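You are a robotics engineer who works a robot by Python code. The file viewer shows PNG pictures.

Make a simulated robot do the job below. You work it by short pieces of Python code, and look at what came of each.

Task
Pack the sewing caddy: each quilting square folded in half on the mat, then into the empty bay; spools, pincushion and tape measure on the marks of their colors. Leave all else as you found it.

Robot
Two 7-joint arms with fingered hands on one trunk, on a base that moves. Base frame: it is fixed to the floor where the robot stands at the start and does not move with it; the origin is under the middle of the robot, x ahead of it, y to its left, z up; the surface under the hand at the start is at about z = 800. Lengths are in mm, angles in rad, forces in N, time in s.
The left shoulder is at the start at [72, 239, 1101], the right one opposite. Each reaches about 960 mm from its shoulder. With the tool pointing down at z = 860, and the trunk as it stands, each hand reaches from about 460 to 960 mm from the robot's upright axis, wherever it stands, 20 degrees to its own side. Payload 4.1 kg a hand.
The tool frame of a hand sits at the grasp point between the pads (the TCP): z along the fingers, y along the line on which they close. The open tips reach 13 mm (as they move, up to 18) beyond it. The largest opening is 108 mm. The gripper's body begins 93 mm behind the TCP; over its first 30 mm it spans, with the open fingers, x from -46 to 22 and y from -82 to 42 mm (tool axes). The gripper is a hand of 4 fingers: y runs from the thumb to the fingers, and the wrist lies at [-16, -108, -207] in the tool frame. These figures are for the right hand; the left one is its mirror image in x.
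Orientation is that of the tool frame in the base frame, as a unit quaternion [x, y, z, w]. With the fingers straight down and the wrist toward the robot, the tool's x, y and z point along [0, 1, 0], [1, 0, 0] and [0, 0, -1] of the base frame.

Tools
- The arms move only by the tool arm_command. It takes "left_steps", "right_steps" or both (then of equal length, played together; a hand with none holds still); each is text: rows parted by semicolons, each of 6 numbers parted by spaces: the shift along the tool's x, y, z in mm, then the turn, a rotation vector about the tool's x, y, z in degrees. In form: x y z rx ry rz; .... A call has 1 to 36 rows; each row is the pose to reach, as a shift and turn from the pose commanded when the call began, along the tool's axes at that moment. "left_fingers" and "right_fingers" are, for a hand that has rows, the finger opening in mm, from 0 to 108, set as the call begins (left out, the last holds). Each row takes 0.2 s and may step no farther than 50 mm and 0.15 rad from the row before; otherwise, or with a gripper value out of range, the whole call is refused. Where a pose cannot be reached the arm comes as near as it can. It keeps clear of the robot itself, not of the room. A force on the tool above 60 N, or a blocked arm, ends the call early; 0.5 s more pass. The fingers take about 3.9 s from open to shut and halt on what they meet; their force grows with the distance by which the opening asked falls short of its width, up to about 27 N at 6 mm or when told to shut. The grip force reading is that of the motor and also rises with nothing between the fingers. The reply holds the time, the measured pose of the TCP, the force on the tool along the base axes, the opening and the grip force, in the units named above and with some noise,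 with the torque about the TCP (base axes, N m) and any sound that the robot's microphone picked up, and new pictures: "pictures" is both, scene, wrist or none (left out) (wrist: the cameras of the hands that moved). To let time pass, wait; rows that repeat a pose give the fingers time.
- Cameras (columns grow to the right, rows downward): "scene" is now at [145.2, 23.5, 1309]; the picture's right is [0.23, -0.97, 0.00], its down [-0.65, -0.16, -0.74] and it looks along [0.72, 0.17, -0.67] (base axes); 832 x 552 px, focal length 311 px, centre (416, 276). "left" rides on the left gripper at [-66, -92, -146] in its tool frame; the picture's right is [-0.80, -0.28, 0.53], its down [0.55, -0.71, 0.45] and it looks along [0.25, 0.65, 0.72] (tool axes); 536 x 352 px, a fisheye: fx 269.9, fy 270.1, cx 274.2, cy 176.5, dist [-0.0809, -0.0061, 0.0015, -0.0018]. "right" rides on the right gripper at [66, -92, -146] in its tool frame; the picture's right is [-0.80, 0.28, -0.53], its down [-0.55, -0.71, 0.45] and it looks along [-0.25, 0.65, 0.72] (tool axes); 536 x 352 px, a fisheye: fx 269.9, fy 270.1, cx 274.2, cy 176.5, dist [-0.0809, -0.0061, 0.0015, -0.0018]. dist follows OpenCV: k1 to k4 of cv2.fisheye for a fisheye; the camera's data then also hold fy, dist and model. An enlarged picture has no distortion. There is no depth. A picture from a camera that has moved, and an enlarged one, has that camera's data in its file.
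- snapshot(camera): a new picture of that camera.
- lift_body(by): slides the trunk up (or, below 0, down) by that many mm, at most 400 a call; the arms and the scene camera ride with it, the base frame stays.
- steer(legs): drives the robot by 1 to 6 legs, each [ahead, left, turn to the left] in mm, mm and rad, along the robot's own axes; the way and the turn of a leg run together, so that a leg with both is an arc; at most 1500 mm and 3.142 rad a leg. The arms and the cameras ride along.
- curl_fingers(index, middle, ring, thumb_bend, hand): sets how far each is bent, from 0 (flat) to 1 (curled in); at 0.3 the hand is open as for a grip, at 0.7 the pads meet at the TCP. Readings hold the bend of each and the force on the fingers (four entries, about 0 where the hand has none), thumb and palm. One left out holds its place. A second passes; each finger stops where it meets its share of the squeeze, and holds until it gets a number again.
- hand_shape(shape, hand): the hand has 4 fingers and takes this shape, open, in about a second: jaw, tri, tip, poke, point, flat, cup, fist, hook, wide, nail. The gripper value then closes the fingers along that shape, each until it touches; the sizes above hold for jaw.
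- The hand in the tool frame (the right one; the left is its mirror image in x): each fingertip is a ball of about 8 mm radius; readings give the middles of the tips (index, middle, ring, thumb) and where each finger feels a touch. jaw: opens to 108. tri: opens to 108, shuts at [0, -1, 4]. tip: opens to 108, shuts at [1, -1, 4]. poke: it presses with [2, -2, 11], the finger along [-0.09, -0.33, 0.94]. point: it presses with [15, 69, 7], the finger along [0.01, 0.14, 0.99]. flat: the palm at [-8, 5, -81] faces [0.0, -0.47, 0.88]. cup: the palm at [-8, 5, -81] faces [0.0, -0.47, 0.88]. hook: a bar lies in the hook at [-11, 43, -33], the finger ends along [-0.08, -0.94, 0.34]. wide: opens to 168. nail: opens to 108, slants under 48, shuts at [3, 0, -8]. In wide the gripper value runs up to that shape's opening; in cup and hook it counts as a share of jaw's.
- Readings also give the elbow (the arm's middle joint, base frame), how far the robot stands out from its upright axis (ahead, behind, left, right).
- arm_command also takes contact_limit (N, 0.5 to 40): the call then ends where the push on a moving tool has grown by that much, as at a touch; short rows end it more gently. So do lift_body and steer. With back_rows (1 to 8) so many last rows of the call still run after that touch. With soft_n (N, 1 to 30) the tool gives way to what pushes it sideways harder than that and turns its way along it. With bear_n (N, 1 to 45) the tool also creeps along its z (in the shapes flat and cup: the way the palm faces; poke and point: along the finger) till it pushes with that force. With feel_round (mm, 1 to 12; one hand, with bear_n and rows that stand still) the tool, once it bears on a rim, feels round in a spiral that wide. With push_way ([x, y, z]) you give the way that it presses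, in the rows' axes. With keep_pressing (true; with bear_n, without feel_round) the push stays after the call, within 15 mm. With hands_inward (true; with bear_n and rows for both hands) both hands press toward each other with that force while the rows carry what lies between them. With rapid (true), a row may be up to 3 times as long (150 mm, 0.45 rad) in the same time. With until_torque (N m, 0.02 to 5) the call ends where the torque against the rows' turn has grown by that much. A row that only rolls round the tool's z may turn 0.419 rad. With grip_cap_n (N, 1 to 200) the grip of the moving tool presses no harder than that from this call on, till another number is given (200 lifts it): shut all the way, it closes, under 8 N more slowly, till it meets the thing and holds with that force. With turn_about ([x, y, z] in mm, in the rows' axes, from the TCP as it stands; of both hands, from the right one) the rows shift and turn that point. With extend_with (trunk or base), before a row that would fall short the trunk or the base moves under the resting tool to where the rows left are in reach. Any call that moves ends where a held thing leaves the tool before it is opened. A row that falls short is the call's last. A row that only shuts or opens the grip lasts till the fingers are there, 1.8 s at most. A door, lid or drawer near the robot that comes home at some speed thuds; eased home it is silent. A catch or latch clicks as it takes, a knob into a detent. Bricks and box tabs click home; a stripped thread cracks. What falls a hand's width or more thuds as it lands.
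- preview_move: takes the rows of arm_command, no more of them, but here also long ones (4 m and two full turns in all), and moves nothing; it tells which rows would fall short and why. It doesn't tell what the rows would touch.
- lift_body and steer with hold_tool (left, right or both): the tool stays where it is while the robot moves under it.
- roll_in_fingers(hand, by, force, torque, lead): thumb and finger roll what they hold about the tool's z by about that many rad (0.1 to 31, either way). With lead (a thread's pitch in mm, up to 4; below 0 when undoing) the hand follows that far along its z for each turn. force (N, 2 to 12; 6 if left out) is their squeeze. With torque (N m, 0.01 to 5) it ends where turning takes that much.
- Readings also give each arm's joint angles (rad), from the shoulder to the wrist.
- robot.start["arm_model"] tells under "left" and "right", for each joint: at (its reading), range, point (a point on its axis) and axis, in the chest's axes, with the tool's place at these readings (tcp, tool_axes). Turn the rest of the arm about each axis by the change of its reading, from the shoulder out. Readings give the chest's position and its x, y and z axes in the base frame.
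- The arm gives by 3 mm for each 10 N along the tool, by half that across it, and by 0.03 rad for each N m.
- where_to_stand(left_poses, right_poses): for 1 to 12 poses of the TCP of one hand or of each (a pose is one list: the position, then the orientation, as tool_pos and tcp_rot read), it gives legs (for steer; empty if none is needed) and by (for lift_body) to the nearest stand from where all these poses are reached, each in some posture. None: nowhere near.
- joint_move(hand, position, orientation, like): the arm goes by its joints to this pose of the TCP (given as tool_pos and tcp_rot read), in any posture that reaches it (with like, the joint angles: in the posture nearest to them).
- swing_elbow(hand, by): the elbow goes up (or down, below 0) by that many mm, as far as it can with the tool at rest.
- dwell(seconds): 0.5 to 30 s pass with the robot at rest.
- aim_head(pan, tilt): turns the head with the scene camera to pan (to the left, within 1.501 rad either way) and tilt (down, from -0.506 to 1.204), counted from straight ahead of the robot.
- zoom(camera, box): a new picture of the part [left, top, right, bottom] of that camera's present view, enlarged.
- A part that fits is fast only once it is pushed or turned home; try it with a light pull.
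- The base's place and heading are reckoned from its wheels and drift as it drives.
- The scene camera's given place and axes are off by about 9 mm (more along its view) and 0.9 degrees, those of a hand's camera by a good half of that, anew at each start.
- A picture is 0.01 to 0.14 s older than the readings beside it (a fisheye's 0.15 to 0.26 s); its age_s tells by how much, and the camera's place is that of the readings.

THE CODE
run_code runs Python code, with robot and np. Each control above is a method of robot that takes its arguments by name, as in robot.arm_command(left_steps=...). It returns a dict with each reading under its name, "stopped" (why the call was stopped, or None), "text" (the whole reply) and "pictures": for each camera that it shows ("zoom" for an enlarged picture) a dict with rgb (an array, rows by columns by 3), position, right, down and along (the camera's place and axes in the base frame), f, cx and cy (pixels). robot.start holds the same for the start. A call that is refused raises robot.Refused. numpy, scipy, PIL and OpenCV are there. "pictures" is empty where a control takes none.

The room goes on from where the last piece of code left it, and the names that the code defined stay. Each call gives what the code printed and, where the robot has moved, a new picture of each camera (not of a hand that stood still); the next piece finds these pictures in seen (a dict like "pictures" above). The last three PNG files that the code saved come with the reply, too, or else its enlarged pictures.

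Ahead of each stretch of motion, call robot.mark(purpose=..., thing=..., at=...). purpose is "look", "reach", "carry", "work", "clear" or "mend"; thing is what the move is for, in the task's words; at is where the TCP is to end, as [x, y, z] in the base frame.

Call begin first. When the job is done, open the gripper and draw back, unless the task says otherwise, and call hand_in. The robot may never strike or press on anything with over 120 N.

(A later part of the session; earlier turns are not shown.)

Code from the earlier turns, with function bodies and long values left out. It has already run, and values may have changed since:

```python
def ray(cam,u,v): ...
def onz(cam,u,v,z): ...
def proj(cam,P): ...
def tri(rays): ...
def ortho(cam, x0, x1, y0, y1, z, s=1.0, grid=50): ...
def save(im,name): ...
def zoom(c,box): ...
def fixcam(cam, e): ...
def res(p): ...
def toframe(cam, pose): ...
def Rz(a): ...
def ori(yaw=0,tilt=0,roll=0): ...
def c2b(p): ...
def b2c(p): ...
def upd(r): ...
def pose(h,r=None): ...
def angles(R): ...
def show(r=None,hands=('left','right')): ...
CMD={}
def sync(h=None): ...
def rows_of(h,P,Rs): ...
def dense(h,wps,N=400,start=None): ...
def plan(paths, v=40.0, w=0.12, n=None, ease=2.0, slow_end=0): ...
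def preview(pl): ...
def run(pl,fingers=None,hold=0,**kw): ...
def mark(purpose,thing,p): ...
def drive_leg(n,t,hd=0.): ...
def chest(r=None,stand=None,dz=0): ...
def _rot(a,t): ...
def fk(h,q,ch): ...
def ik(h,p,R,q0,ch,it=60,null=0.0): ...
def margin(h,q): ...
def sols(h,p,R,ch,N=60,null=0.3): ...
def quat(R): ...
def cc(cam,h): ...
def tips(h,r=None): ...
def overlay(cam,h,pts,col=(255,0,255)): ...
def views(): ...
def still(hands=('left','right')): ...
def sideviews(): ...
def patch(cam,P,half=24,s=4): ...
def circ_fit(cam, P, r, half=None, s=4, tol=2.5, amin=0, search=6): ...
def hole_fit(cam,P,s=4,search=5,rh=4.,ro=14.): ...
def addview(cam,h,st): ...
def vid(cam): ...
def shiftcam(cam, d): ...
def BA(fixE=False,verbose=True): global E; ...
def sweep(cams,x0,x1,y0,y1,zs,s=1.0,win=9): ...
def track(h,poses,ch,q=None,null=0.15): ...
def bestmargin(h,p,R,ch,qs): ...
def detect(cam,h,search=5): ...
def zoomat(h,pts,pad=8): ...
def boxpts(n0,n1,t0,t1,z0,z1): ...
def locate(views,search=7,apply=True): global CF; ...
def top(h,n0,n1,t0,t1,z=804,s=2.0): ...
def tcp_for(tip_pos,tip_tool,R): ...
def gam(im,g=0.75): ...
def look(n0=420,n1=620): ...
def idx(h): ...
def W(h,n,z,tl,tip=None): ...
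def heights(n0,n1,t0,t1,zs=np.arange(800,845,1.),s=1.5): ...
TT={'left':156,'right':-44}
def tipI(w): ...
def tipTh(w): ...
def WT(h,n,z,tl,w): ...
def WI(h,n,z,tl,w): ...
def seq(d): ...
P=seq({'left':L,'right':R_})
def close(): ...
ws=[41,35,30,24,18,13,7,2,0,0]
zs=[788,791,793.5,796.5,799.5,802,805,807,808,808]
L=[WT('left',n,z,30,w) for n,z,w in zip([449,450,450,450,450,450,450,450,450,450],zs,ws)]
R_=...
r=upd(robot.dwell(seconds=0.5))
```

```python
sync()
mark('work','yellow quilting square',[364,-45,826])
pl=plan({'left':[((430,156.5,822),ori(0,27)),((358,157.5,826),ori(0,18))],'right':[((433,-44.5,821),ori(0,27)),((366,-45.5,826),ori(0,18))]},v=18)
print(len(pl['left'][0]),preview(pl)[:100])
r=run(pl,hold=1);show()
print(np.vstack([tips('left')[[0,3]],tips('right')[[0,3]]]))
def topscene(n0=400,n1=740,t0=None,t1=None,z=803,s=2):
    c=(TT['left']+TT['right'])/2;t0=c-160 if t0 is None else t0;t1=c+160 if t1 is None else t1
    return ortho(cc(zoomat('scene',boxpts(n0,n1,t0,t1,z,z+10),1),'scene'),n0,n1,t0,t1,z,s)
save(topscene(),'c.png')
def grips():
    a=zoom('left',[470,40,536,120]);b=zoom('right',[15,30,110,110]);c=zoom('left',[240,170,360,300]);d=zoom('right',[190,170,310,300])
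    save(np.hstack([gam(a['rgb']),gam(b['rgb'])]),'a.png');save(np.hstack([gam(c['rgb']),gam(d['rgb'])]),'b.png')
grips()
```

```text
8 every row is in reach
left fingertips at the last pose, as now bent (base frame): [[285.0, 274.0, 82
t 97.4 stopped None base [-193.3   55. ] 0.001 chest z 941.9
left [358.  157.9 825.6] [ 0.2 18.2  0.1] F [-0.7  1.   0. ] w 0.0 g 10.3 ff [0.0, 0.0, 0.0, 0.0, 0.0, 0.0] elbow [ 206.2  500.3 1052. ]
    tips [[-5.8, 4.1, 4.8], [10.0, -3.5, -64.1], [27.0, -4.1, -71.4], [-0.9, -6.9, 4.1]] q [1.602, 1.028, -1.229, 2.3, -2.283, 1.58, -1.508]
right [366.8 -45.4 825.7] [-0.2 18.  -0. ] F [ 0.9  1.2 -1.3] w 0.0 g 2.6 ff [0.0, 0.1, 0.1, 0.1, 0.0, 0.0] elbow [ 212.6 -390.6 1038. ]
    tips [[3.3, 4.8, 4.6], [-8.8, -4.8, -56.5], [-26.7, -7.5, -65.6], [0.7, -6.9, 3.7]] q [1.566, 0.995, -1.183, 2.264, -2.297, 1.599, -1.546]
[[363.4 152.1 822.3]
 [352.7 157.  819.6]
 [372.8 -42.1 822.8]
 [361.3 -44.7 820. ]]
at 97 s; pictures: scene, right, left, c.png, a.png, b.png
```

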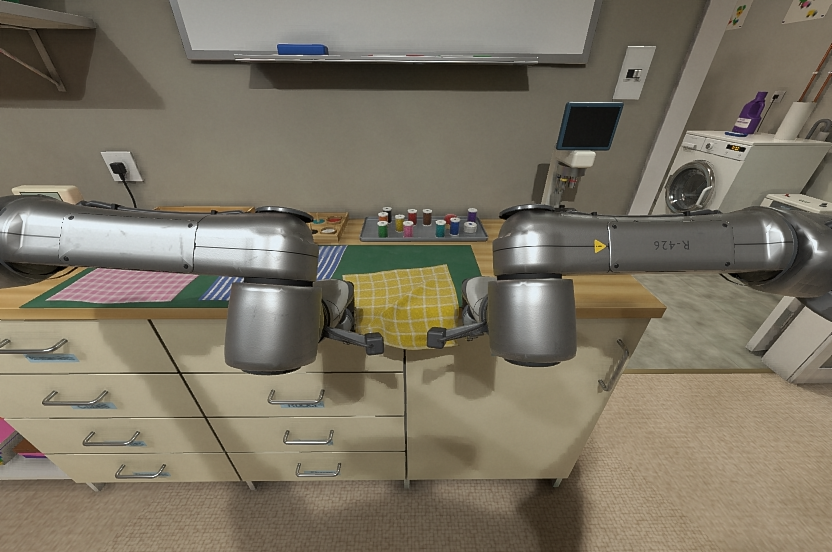

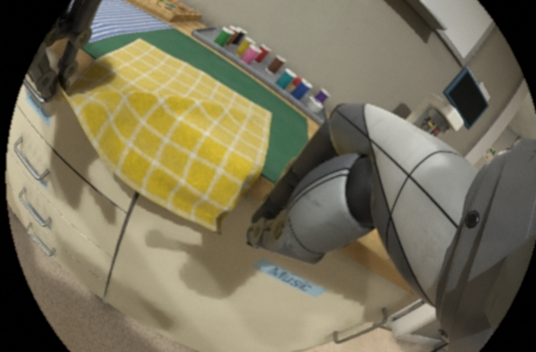

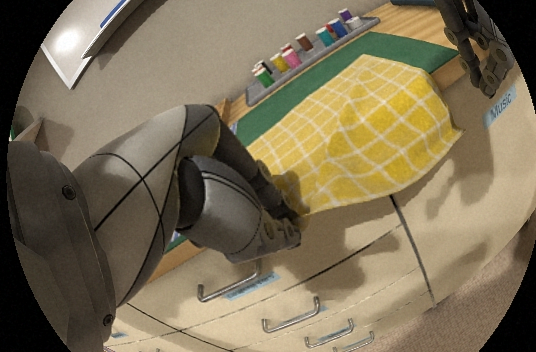

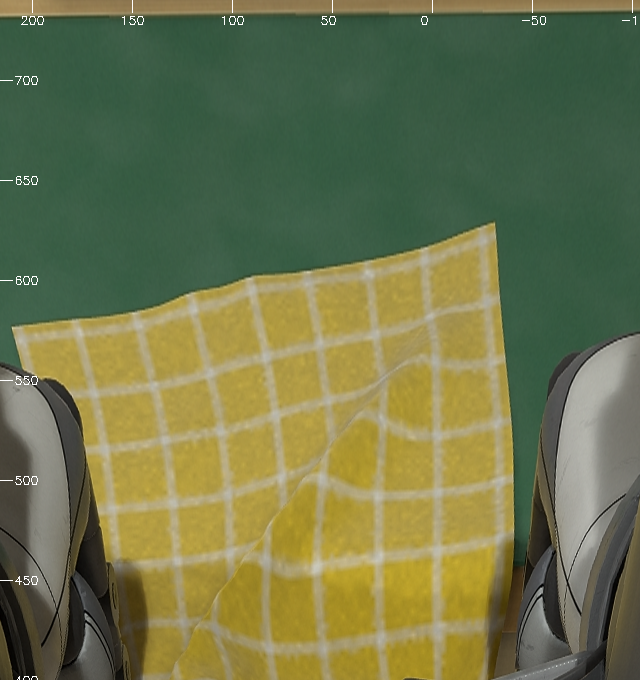

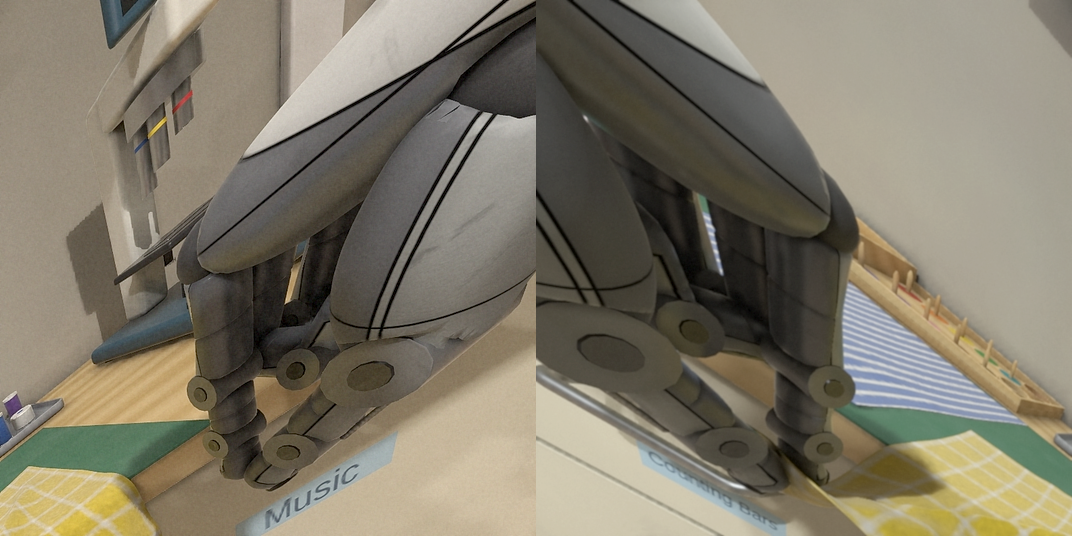

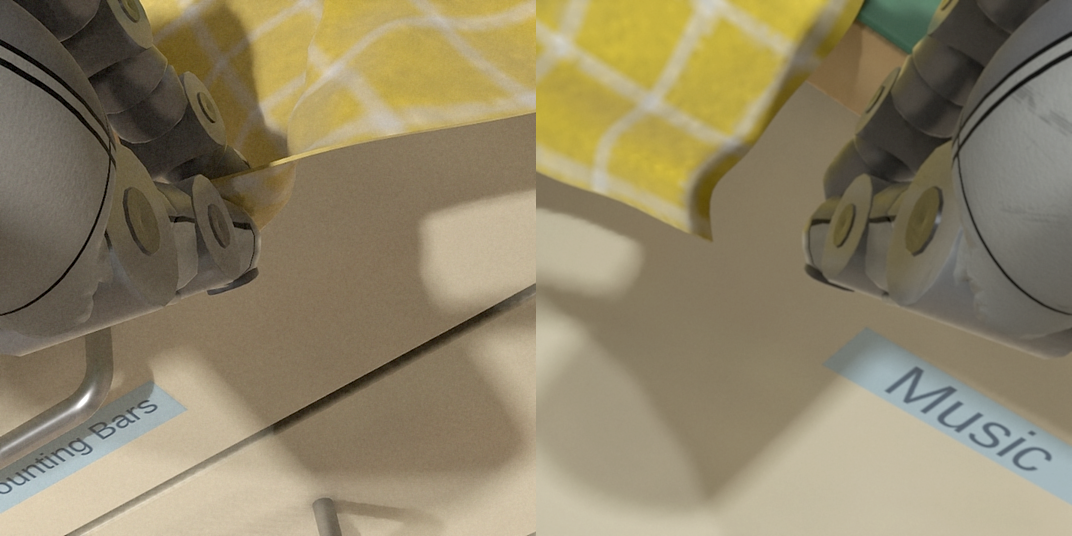

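```python
a=zoom('left',[400,60,500,180]);b=zoom('right',[140,130,280,260]);c=zoom('scene',[390,290,480,360])
save(np.hstack([gam(a['rgb']),gam(b['rgb'])]),'a.png');save(c['rgb'],'b.png')
QQ=(cc(a,'left'),cc(b,'right'),cc(c,'scene'))
```

```text
at 97 s; pictures: a.png, b.png
```

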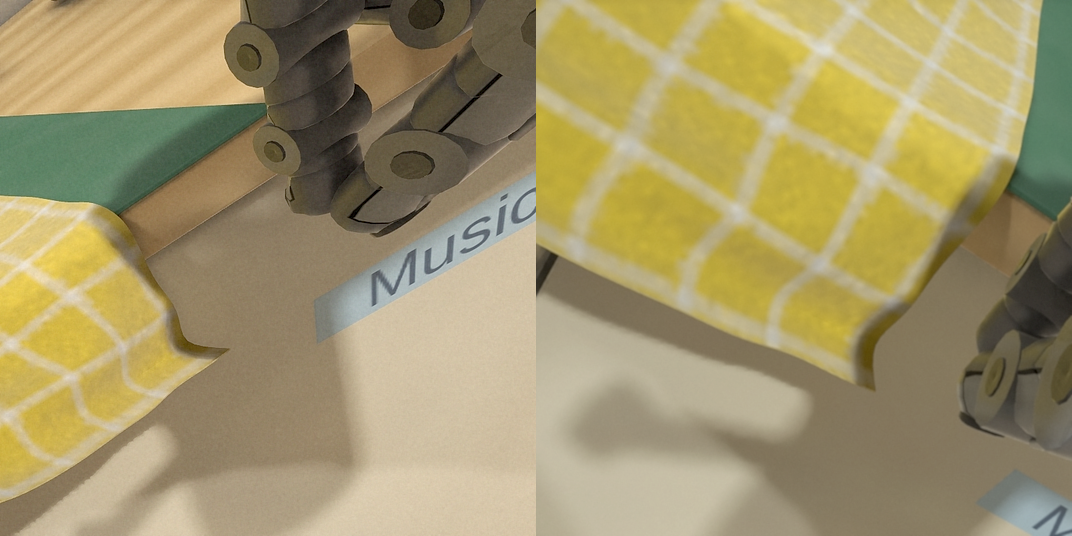

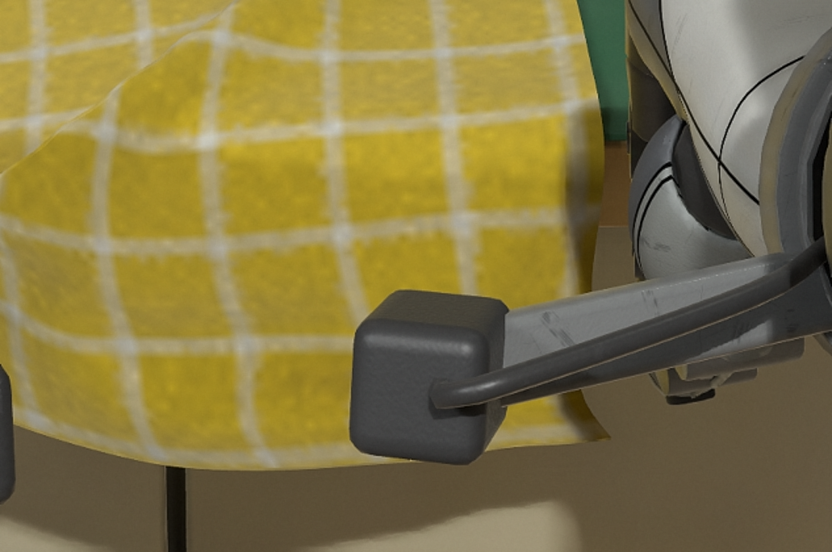

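```python
a,b,c=QQ
print('corner',tri([ray(a,230,349),ray(b,875-536,391),ray(c,611,438)]))
print('r0c1',tri([ray(a,160,392),ray(b,772-536,340)]))
print('r0c2',tri([ray(a,97,437),ray(b,685-536,302)]))
print('r1c0',tri([ray(a,168,312),ray(b,900-536,300)]))
print('r1c1',tri([ray(a,127,343),ray(b,820-536,266)]))
print('r1c2',tri([ray(a,70,380),ray(b,737-536,215)]))
print('r2c1',tri([ray(a,77,297),ray(b,873-536,177),ray(c,462,222)]))
print('r2c2',tri([ray(a,15,342),ray(b,778-536,122),ray(c,340,237)]))
```

```text
corner (array([412.4, -41.2, 745.6]), [np.float64(0.31382282447311394), np.float64(0.2799934510762205), np.float64(0.2765986695285649)])
r0c1 (array([400.7,  -6.2, 755.6]), [np.float64(0.3113483378939302), np.float64(0.31134833789401534)])
r0c2 (array([407. ,  18.1, 744.5]), [np.float64(0.3378472775599437), np.float64(0.3378472775599529)])
r1c0 (array([427.8, -32. , 766.6]), [np.float64(0.4596508862837145), np.float64(0.45965088628359346)])
r1c1 (array([410.4,  -5.1, 777.9]), [np.float64(0.22851360239612925), np.float64(0.22851360239638166)])
r1c2 (array([407.7,  19.7, 779.7]), [np.float64(0.13293766904963208), np.float64(0.13293766904980803)])
r2c1 (array([434.2,  -4.2, 794.3]), [np.float64(0.9743818555141328), np.float64(0.07363857105772537), np.float64(0.9460441431707637)])
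r2c2 (array([429.8,  25.2, 794.6]), [np.float64(0.39737863076932456), np.float64(0.627944943422436), np.float64(0.3457448108666364)])
at 97 s; pictures: none, as the robot has not moved
```

```python
TT['right']=-20
mark('mend','yellow quilting square',WI('right',538,808,12,100)[0])
sync('right')
pl=plan({'right':[(np.array([385,-32,835.]),ori(0,15)),WI('right',472,826,12,100)]},n=16)
r=run(pl,fingers=100,hold=2);show(hands=['right']);print(tips('right')[[0,3]])
ti=idx('right')
w=[W('right',472,z,12,ti) for z in(817,811,808.5)]+[W('right',472+66*s,808,12,ti) for s in(0.04,0.14,0.28,0.44,0.6,0.75,0.88,0.96,1)]
r=run(seq({'right':w}),hold=1);show();print(tips('right')[[0,3]])
a=zoom('left',[330,20,520,220]);b=zoom('right',[30,30,320,260]);save(np.hstack([gam(a['rgb']),gam(b['rgb'])]),'a.png')
save(topscene(380),'c.png')
```

```text
t 101.6 stopped None base [-193.3   55. ] 0.001 chest z 941.9
right [413.6 -19.9 818.4] [-0.  12.1  0.1] F [-0.6 -0.1  0.5] w 99.2 g 0.1 ff [0.0, 0.0, 0.1, 0.1, 0.0, 0.0] elbow [ 229.3 -367.1 1030. ]
    tips [[-0.2, 57.7, 3.9], [-8.9, -4.1, -51.3], [-27.3, -7.5, -59.6], [-6.7, -58.1, 2.2]] q [1.562, 0.915, -1.192, 2.025, -2.22, 1.499, -1.684]
[[470.8 -20.1 826.6]
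 [357.2 -26.5 804.1]]
t 104.7 stopped None base [-193.3   55. ] 0.001 chest z 941.9
left [358.2 157.9 825.6] [ 0.2 18.2  0.1] F [ 0.4  0.2 -0.5] w 0.0 g 9.9 ff [0.0, 0.0, 0.1, 0.0, 0.1, 0.0] elbow [ 206.2  500.3 1052. ]
    tips [[-5.8, 4.1, 4.8], [10.0, -3.5, -64.1], [27.0, -4.1, -71.4], [-0.9, -6.9, 4.1]] q [1.602, 1.026, -1.229, 2.3, -2.283, 1.58, -1.508]
right [480.6 -19.4 800.2] [-0.1 12.   0.1] F [-0.2  2.   1.4] w 97.8 g 0.0 ff [0.3, 0.0, 0.0, 0.1, 0.1, 0.2] elbow [ 239.  -355.8 1013. ]
    tips [[-0.3, 60.5, 3.6], [-8.9, -4.1, -51.3], [-27.3, -7.5, -59.6], [-6.9, -57.2, 2.1]] q [1.529, 0.869, -1.22, 1.813, -2.26, 1.365, -1.806]
[[540.5 -19.8 809.3]
 [425.1 -26.3 786.2]]
at 105 s; pictures: scene, right, a.png, c.png
```

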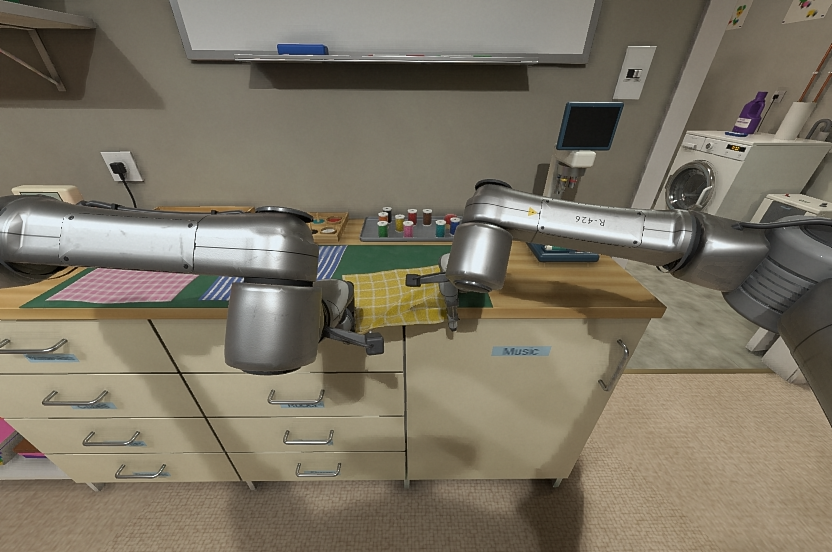

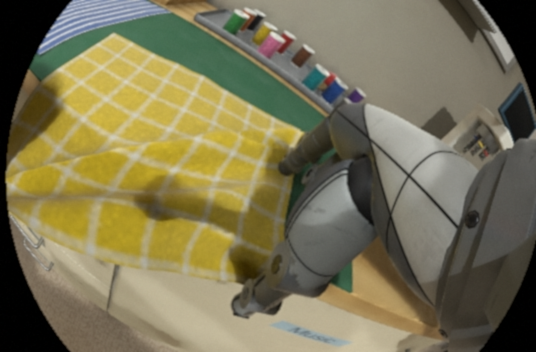

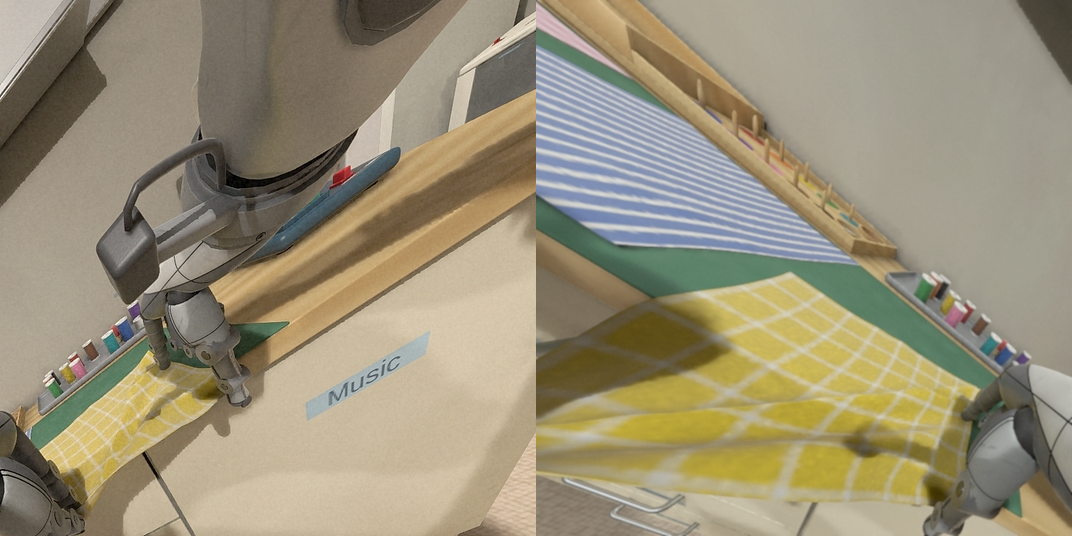

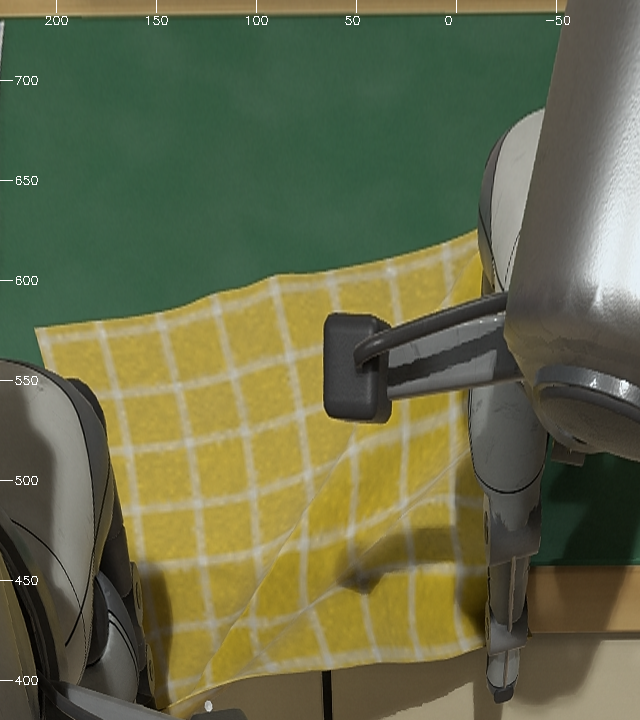

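```python
bx=boxpts(405,470,-50,30,760,810)
a=zoomat('left',bx,1);b=zoomat('right',bx,1);c=zoomat('scene',bx,1)
save(np.hstack([gam(a['rgb']),gam(b['rgb'])]),'a.png');save(c['rgb'],'b.png')
QQ=(cc(a,'left'),cc(b,'right'),cc(c,'scene'))
save(ortho(cc(robot.snapshot(camera='right')['pictures']['right'],'right'),400,700,-80,200,803,2),'c.png')
```

```text
at 105 s; pictures: a.png, b.png, c.png
```

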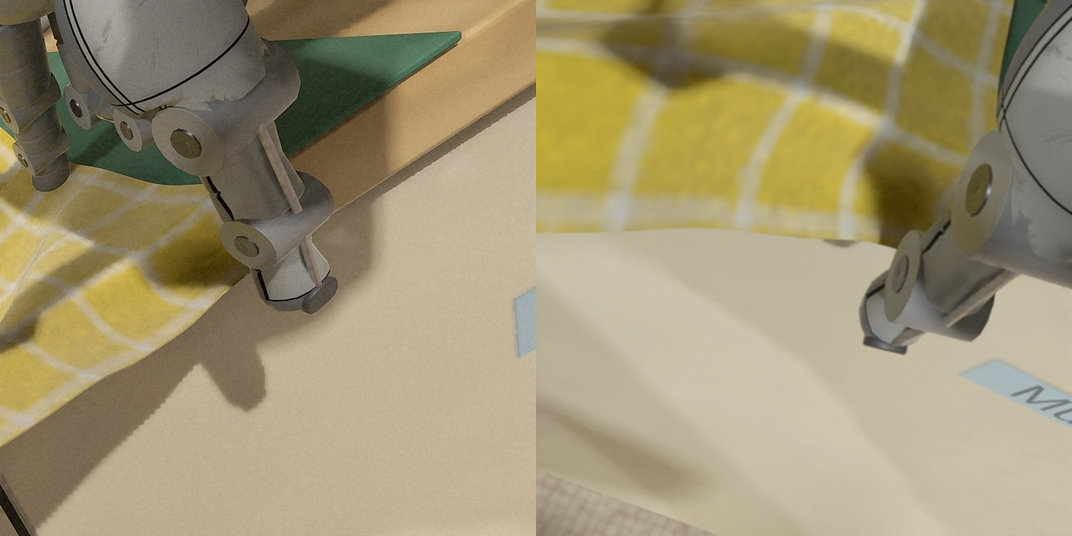

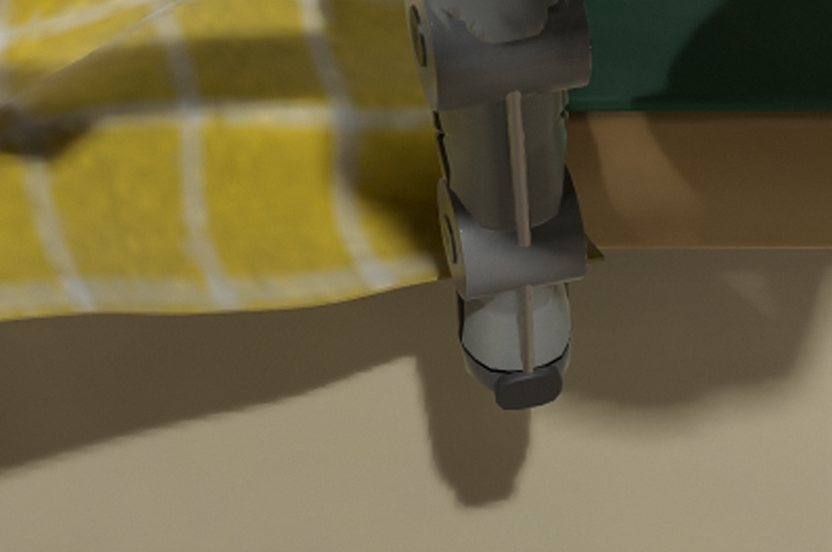

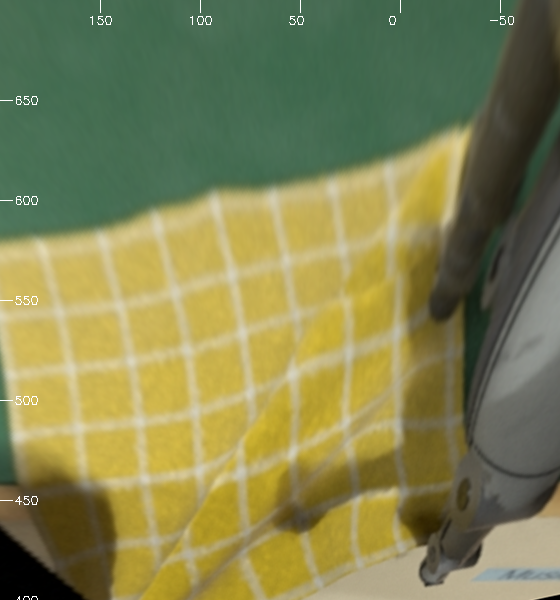

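```python
a,b,c=QQ
print('e c1',tri([ray(a,186,322),ray(b,845-536,236),ray(c,387,290)]))
print('e c2',tri([ray(a,100,378),ray(b,741-536,230),ray(c,230,311)]))
print('r1c1',tri([ray(a,153,240),ray(b,885-536,130),ray(c,343,118)]))
print('r1c2',tri([ray(a,72,288),ray(b,803-536,88),ray(c,190,118)]))
p,d=ray(c,605,260);print([p+d*(z-p[2])/d[2] for z in(775,785,795)])
```

```text
e c1 (array([437.4,  -6.5, 782.6]), [np.float64(4.240210857103968), np.float64(2.7555329779810736), np.float64(1.8633484607137718)])
e c2 (array([425.5,  21.2, 789.1]), [np.float64(9.773010391466968), np.float64(5.556841716314649), np.float64(4.590656591776094)])
r1c1 (array([445. ,  -1.1, 811.5]), [np.float64(2.9009118176725037), np.float64(2.711367219220407), np.float64(0.9315805749415718)])
r1c2 (array([443.2,  22.7, 813.4]), [np.float64(0.7902552711470284), np.float64(0.5686201311129313), np.float64(1.253756417238731)])
[array([454.5, -44.6, 775. ]), array([442.5, -42.3, 785. ]), array([430.5, -40. , 795. ])]
at 105 s; pictures: none, as the robot has not moved
```

```python
mark('mend','yellow quilting square',W('right',566,806.5,12,ti)[0])
S_=[0,0,0.06,0.2,0.4,0.6,0.8,0.94,1]
w=[W('right',538+28*s,806.3,12,ti) for s in S_]
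S2_=[0.05,0.18,0.35,0.52,0.68,0.82,0.92,0.98,1]
p=CMD['left'][0];l=[(p+np.array([52,-2,10])*s,ori(0,18+4*s)) for s in S2_]
r=run(seq({'right':w,'left':l}),hold=1);show();print(tips('right')[[0,3]])
a=zoomat('left',bx,1);b=zoomat('right',bx,1);c=zoomat('scene',boxpts(405,520,-50,130,760,810),1)
save(np.hstack([gam(a['rgb']),gam(b['rgb'])]),'a.png');save(c['rgb'],'b.png')
QQ=(cc(a,'left'),cc(b,'right'),cc(c,'scene'))
save(ortho(cc(robot.snapshot(camera='right')['pictures']['right'],'right'),400,700,-80,200,803,2),'c.png')
```

```text
t 107.9 stopped None base [-193.3   55. ] 0.001 chest z 941.9
left [410.5 156.  836.2] [ 0.2 22.  -0.1] F [ 0.  -0.2 -1.3] w 0.0 g 9.8 ff [0.0, 0.1, 0.1, 0.1, 0.0, 0.0] elbow [ 208.   499.6 1047. ]
    tips [[-5.8, 4.1, 4.8], [10.0, -3.5, -64.1], [27.0, -4.1, -71.4], [-0.9, -6.9, 4.1]] q [1.59, 1.021, -1.244, 2.178, -2.367, 1.489, -1.583]
right [505.9 -19.2 805. ] [-0.2 13.1  0.4] F [-12.1  -1.   13.1] w 94.6 g 0.0 ff [0.7, 0.0, 0.0, 0.0, 0.0, 0.1] elbow [ 241.6 -349.3 1011. ]
    tips [[0.8, 45.4, 6.4], [-8.9, -4.1, -51.3], [-27.3, -7.5, -59.6], [-6.4, -57.8, 1.5]] q [1.529, 0.85, -1.223, 1.728, -2.269, 1.316, -1.852]
[[551.6 -18.5 809.1]
 [450.  -25.4 790.4]]
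at 108 s; pictures: scene, right, left, a.png, b.png, c.png
```

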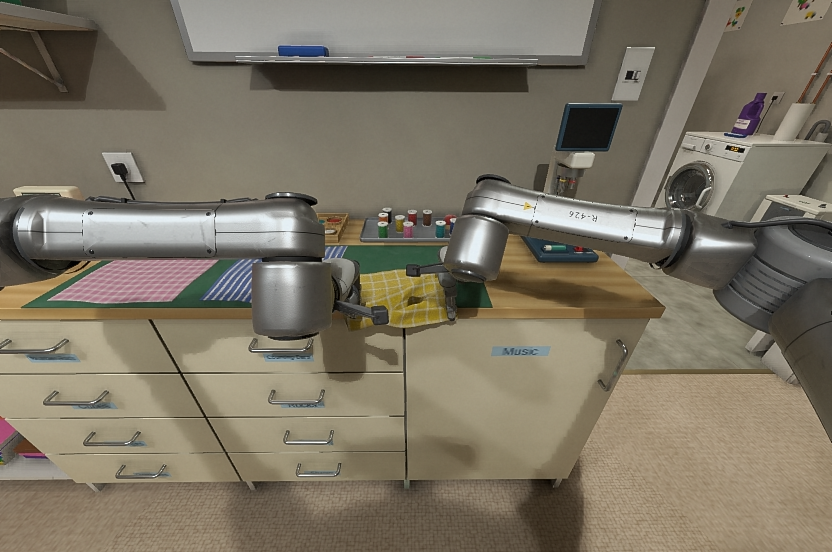

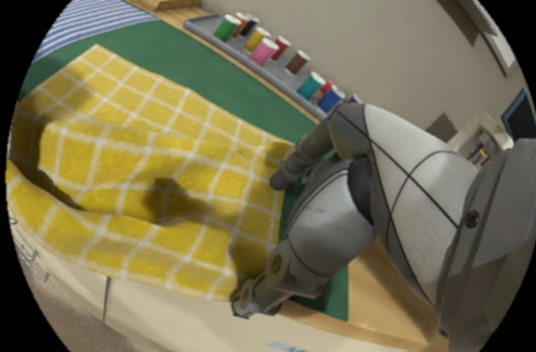

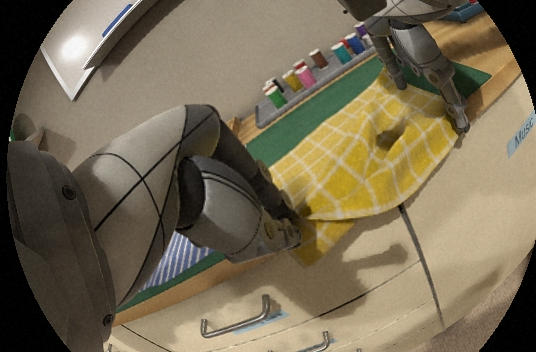

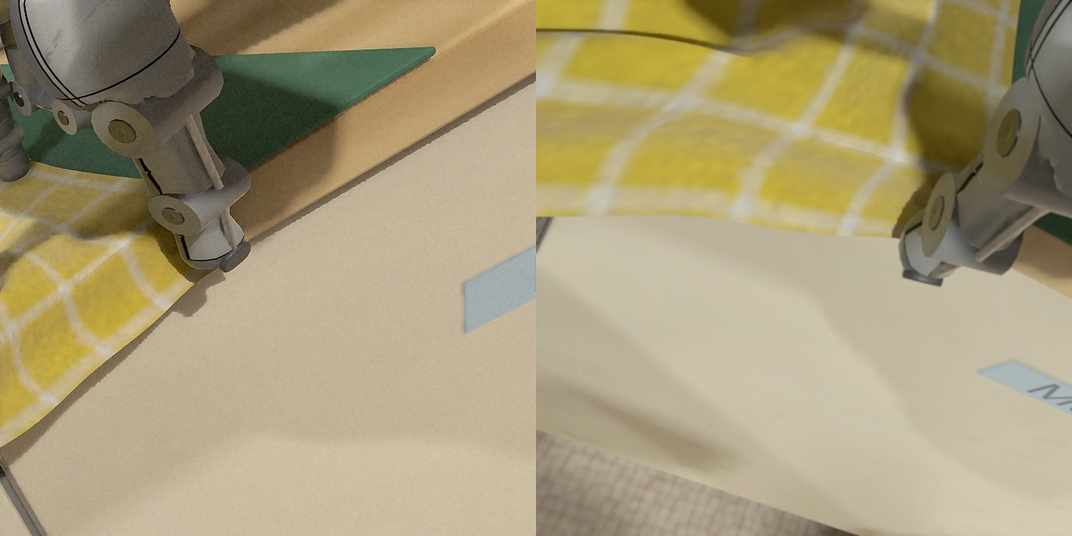

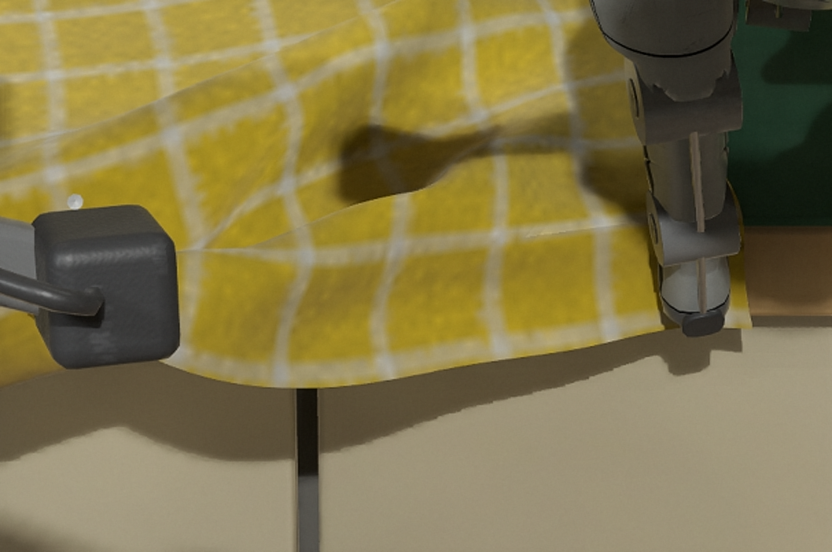

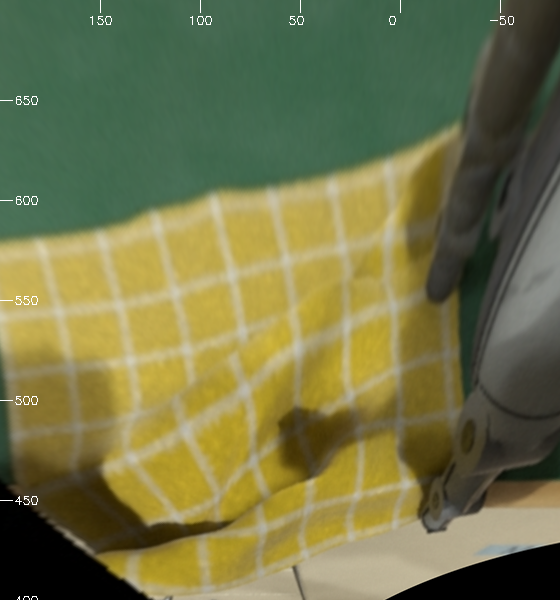

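```python
sync('right')
ti=np.array([0,57.7,3.9]);TT['right']=-17
mark('mend','yellow quilting square',W('right',512,808.5,-7,ti)[0])
p=CMD['right'][0]
pl=plan({'right':[(p+[-14,0,10],ori(0,11)),W('right',505,836,2,ti),W('right',494,822,-7,ti),W('right',494,808.7,-7,ti)]},v=22,w=0.1,slow_end=2)
r=run(pl,hold=1);show(hands=['right']);print(tips('right')[[0,3]])
w=[W('right',494+18*s,808.7,-7,ti) for s in(0.1,0.35,0.65,0.9,1)]
r=run(seq({'right':w}),hold=1);show();print(tips('right')[[0,3]])
def rview():
    global QQ
    a=zoomat('left',bx,1);b=zoomat('right',bx,1);c=zoomat('scene',boxpts(405,520,-50,130,760,810),1)
    save(np.hstack([gam(a['rgb']),gam(b['rgb'])]),'a.png');save(c['rgb'],'b.png')
    QQ=(cc(a,'left'),cc(b,'right'),cc(c,'scene'))
    save(ortho(cc(robot.snapshot(camera='right')['pictures']['right'],'right'),400,700,-80,200,803,2),'c.png')
rview()
```

```text
t 110.4 stopped None base [-193.4   55.1] 0.001 chest z 942.0
right [440.4 -16.6 820.5] [ 0.2 -6.9 -0.5] F [-1.8  1.4 12.4] w 101.3 g 0.0 ff [1.4, 0.0, 0.0, 0.0, 0.0, 0.0] elbow [ 242.8 -343.4 1027. ]
    tips [[-1.6, 57.3, 4.2], [-8.9, -4.1, -51.3], [-27.3, -7.5, -59.6], [-6.4, -57.8, 1.5]] q [1.573, 0.846, -1.182, 1.649, -1.885, 1.47, -2.009]
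[[496.8 -18.  809.5]
 [382.9 -23.2 826. ]]
t 112.1 stopped None base [-193.4   55.1] 0.001 chest z 941.9
left [410.5 156.2 835.7] [ 0.2 22.  -0.1] F [-1.3  1.1 -1.2] w 0.0 g 9.8 ff [0.0, 0.0, 0.0, 0.0, 0.0, 0.1] elbow [ 208.   499.6 1047. ]
    tips [[-5.8, 4.1, 4.8], [10.0, -3.5, -64.1], [27.0, -4.1, -71.4], [-0.9, -6.9, 4.1]] q [1.59, 1.021, -1.244, 2.176, -2.367, 1.489, -1.583]
right [456.1 -16.1 820.5] [ 0.3 -7.  -0.6] F [-10.4   1.1  15.2] w 91.8 g 0.0 ff [2.0, 0.1, 0.1, 0.0, 0.0, 0.1] elbow [ 245.  -337.8 1025. ]
    tips [[0.3, 56.8, 2.8], [-8.9, -4.1, -51.3], [-27.3, -7.5, -59.6], [-6.4, -57.8, 1.5]] q [1.573, 0.827, -1.185, 1.587, -1.885, 1.454, -2.053]
[[512.2 -15.6 810.8]
 [398.6 -22.8 826.1]]
at 112 s; pictures: scene, right, a.png, b.png, c.png
```

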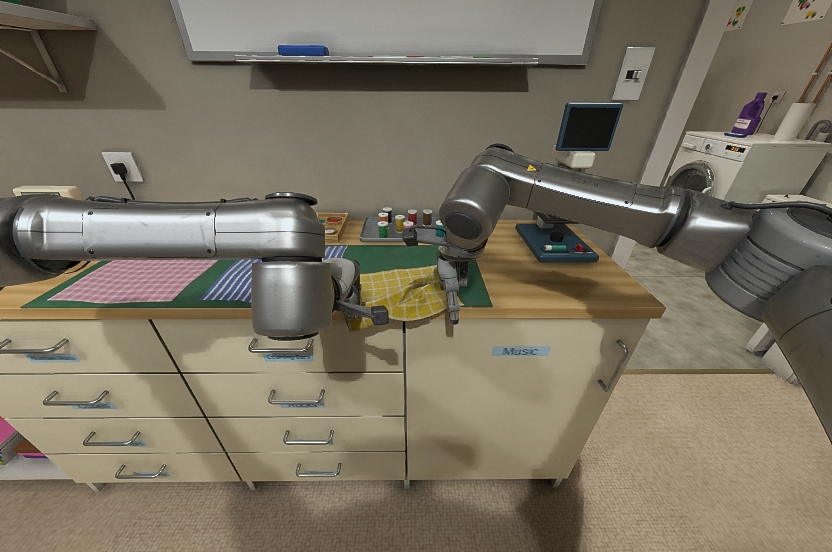

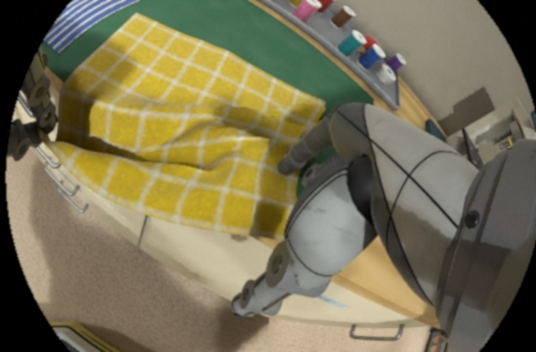

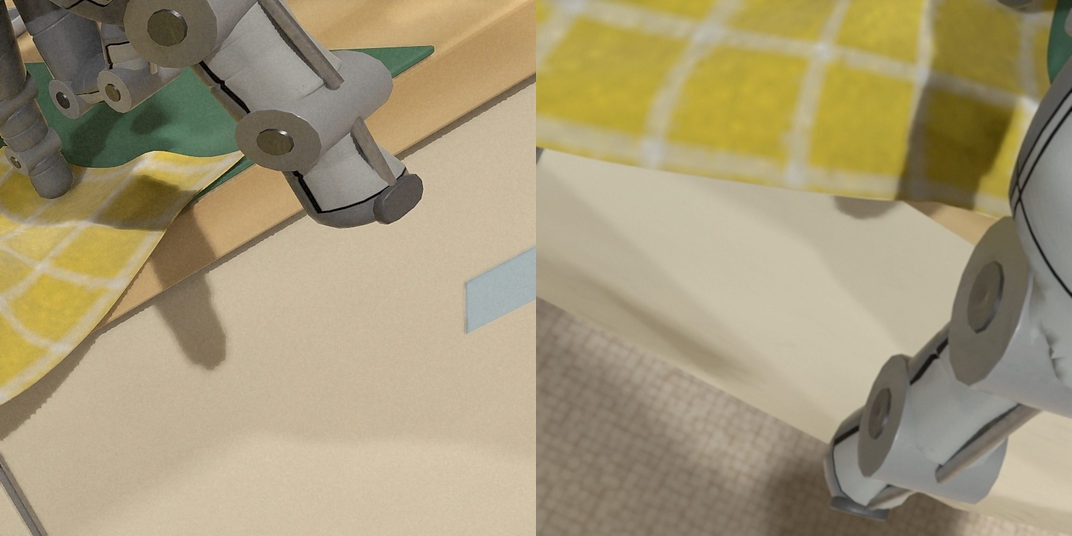

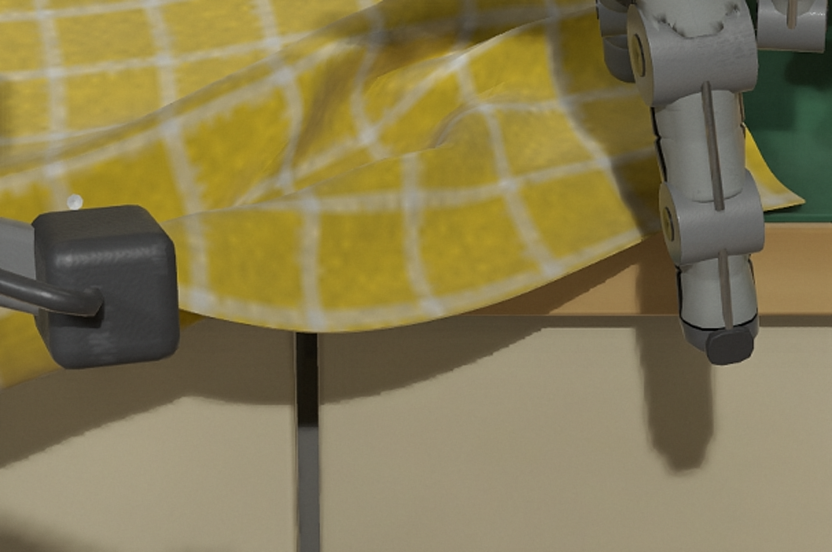

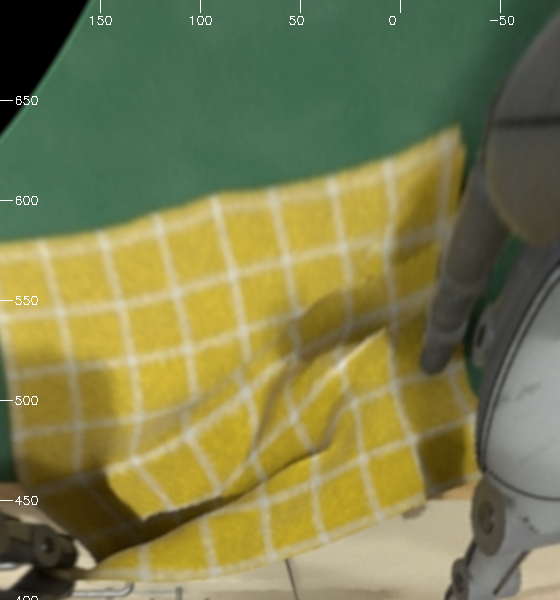

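```python
mark('mend','yellow quilting square',W('right',496,809,0,ti)[0])
w=[W('right',512-16*s,808.9,-7+7*s,ti) for s in(0.1,0.35,0.65,0.9,1)]
r=run(seq({'right':w}),hold=1);show(hands=['right']);print(tips('right')[[0,3]])
rview()
```

```text
t 114.2 stopped None base [-193.3   55. ] 0.001 chest z 942.0
right [444.1 -16.5 813.6] [ 0.1  0.2 -0.5] F [ 8.4  1.5 11.1] w 101.5 g 0.3 ff [0.7, 0.1, 0.1, 0.1, 0.0, 0.0] elbow [ 239.  -350.5 1027. ]
    tips [[-0.3, 57.7, 4.1], [-8.9, -4.1, -51.3], [-27.3, -7.5, -59.6], [-6.4, -57.8, 1.5]] q [1.567, 0.867, -1.197, 1.754, -2.011, 1.436, -1.908]
[[501.8 -16.7 809.7]
 [386.3 -23.  811.9]]
at 114 s; pictures: scene, right, a.png, b.png, c.png
```

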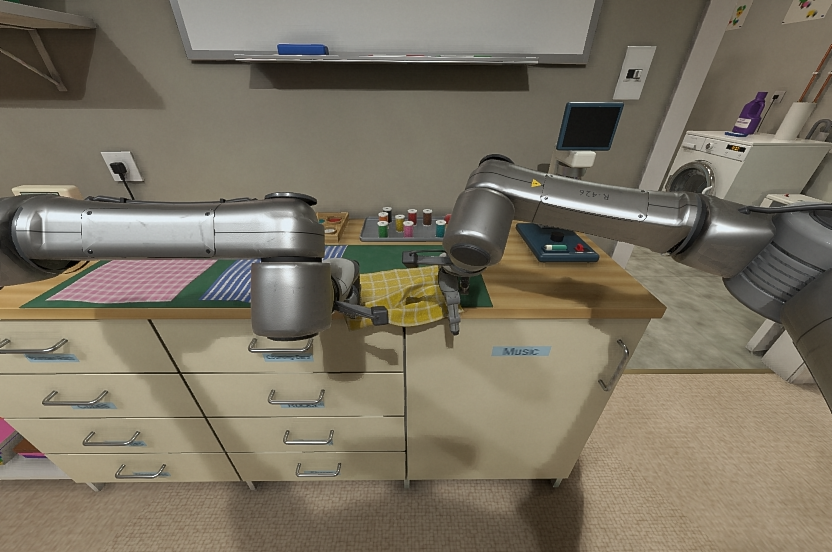

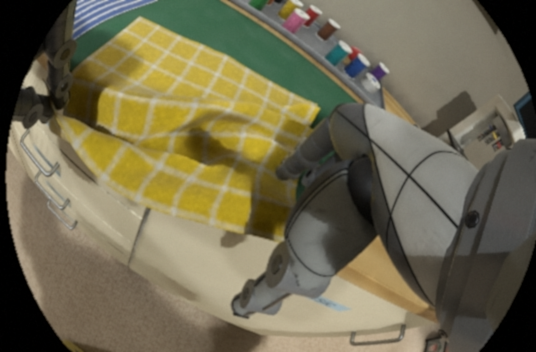

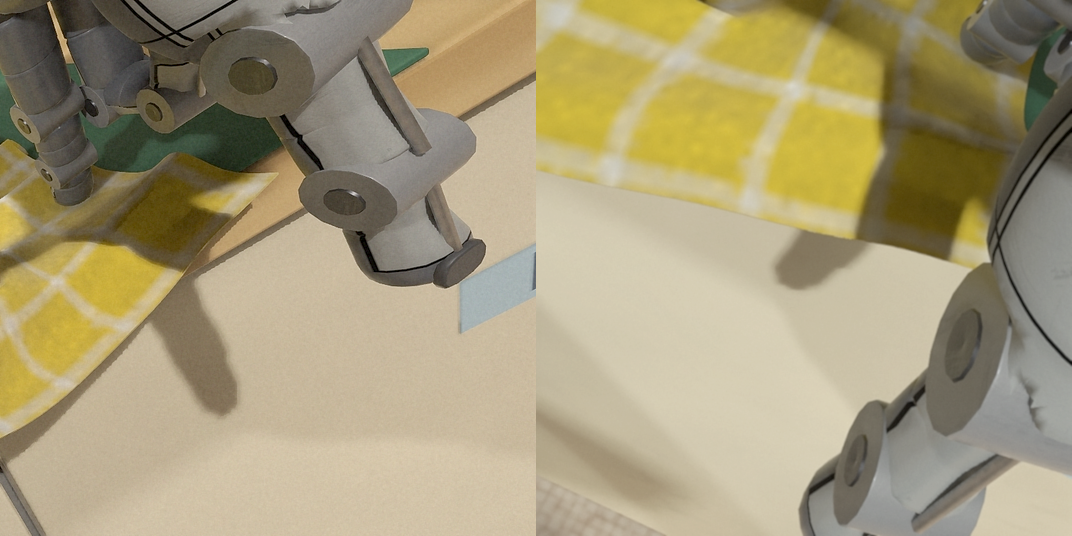

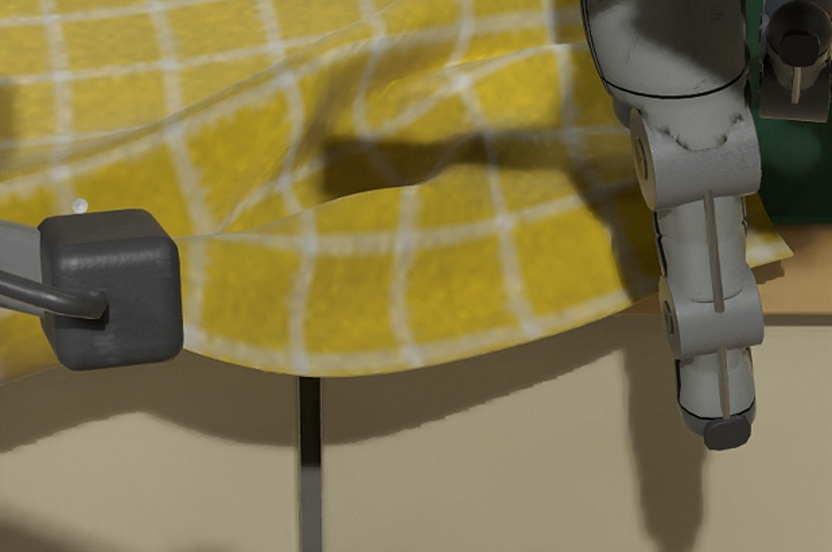

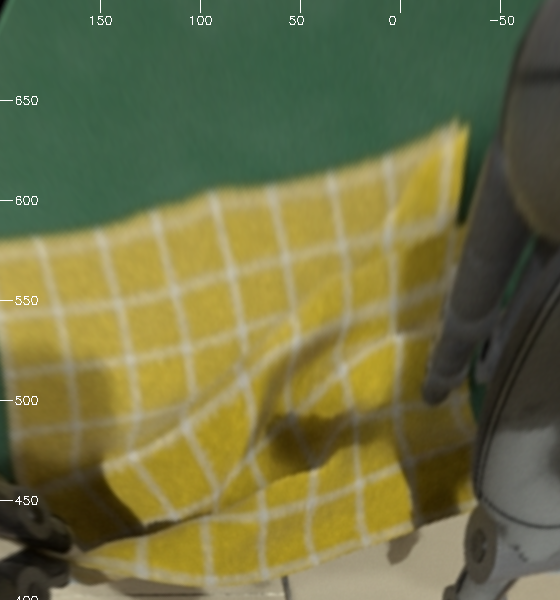

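```python
a,b,c=QQ
print('corner',tri([ray(a,278,173),ray(c,792,255)]))
print('e c1',tri([ray(a,186,272),ray(b,870-536,241),ray(c,632,302)]))
print('e c2',tri([ray(a,128,335),ray(b,748-536,216),ray(c,534,337)]))
sync('right');TT['right']=-23
mark('mend','yellow quilting square',WT('right',448,779,30,58)[0])
ws=[95,90,84,79,73,68,62,58,58,58,58,58,58]
ns=[500,499,498,497,497,497,498,500,503,507,510,512,512]
tl=[1,4,8,12,16,20,24,27,29,30,30,30,30]
zs=[815,820,821,820,819,818,817,816,815.5,815,815,815,815]
w=[WI('right',n,z,t_,w_) for n,z,t_,w_ in zip(ns,zs,tl,ws)]
for i,x in enumerate(w): x[0][1]=-16.5-6.5*min(1,i/6)
print(np.array([x[0]+x[1]@tipTh(w_) for x,w_ in zip(w,ws)]))
```

```text
corner (array([448.5, -49.3, 800.9]), [np.float64(0.00020270758032774161), np.float64(0.00020270758046625085)])
e c1 (array([442. , -12.4, 791.3]), [np.float64(1.1394350591495097), np.float64(2.043351676399363), np.float64(1.4124130150810918)])
e c2 (array([436.3,  12.7, 784.2]), [np.float64(1.232856747684401), np.float64(0.8968581646752674), np.float64(1.014830756929102)])
[[389.  -16.5 814.8]
 [393.1 -17.6 814.3]
 [398.7 -18.7 808.8]
 [403.7 -19.8 801.9]
 [411.  -20.8 796.1]
 [417.5 -21.9 790.9]
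 [426.1 -23.  786.8]
 [433.3 -23.  783.9]
 [437.5 -23.  781.1]
 [442.1 -23.  779.5]
 [445.1 -23.  779.5]
 [447.1 -23.  779.5]
 [447.1 -23.  779.5]]
at 114 s; pictures: none, as the robot has not moved
```

```python
TT['right']=-26
for i,x in enumerate(w): x[0][1]=-16.5-8.5*min(1,i/6)
r=run(seq({'right':w}),fingers=58,hold=1);show(hands=['right']);print(tips('right')[[0,3]])
rview()
```

```text
t 117.7 stopped None base [-193.4   55.1] 0.001 chest z 941.8
right [473.  -25.4 795. ] [-0.1 28.8  0.2] F [-3.1 -1.1  3.9] w 60.0 g 0.0 ff [0.7, 0.1, 0.0, 0.0, 0.1, 0.0] elbow [ 235.1 -366.1 1001. ]
    tips [[0.1, 38.0, 4.4], [-10.1, -4.0, -50.4], [-27.6, -7.6, -58.7], [-3.6, -37.0, 2.9]] q [1.494, 0.89, -1.286, 2.051, -2.637, 1.445, -1.562]
[[508.5 -25.3 809.4]
 [442.  -28.9 774.6]]
at 118 s; pictures: scene, right, a.png, b.png, c.png
```

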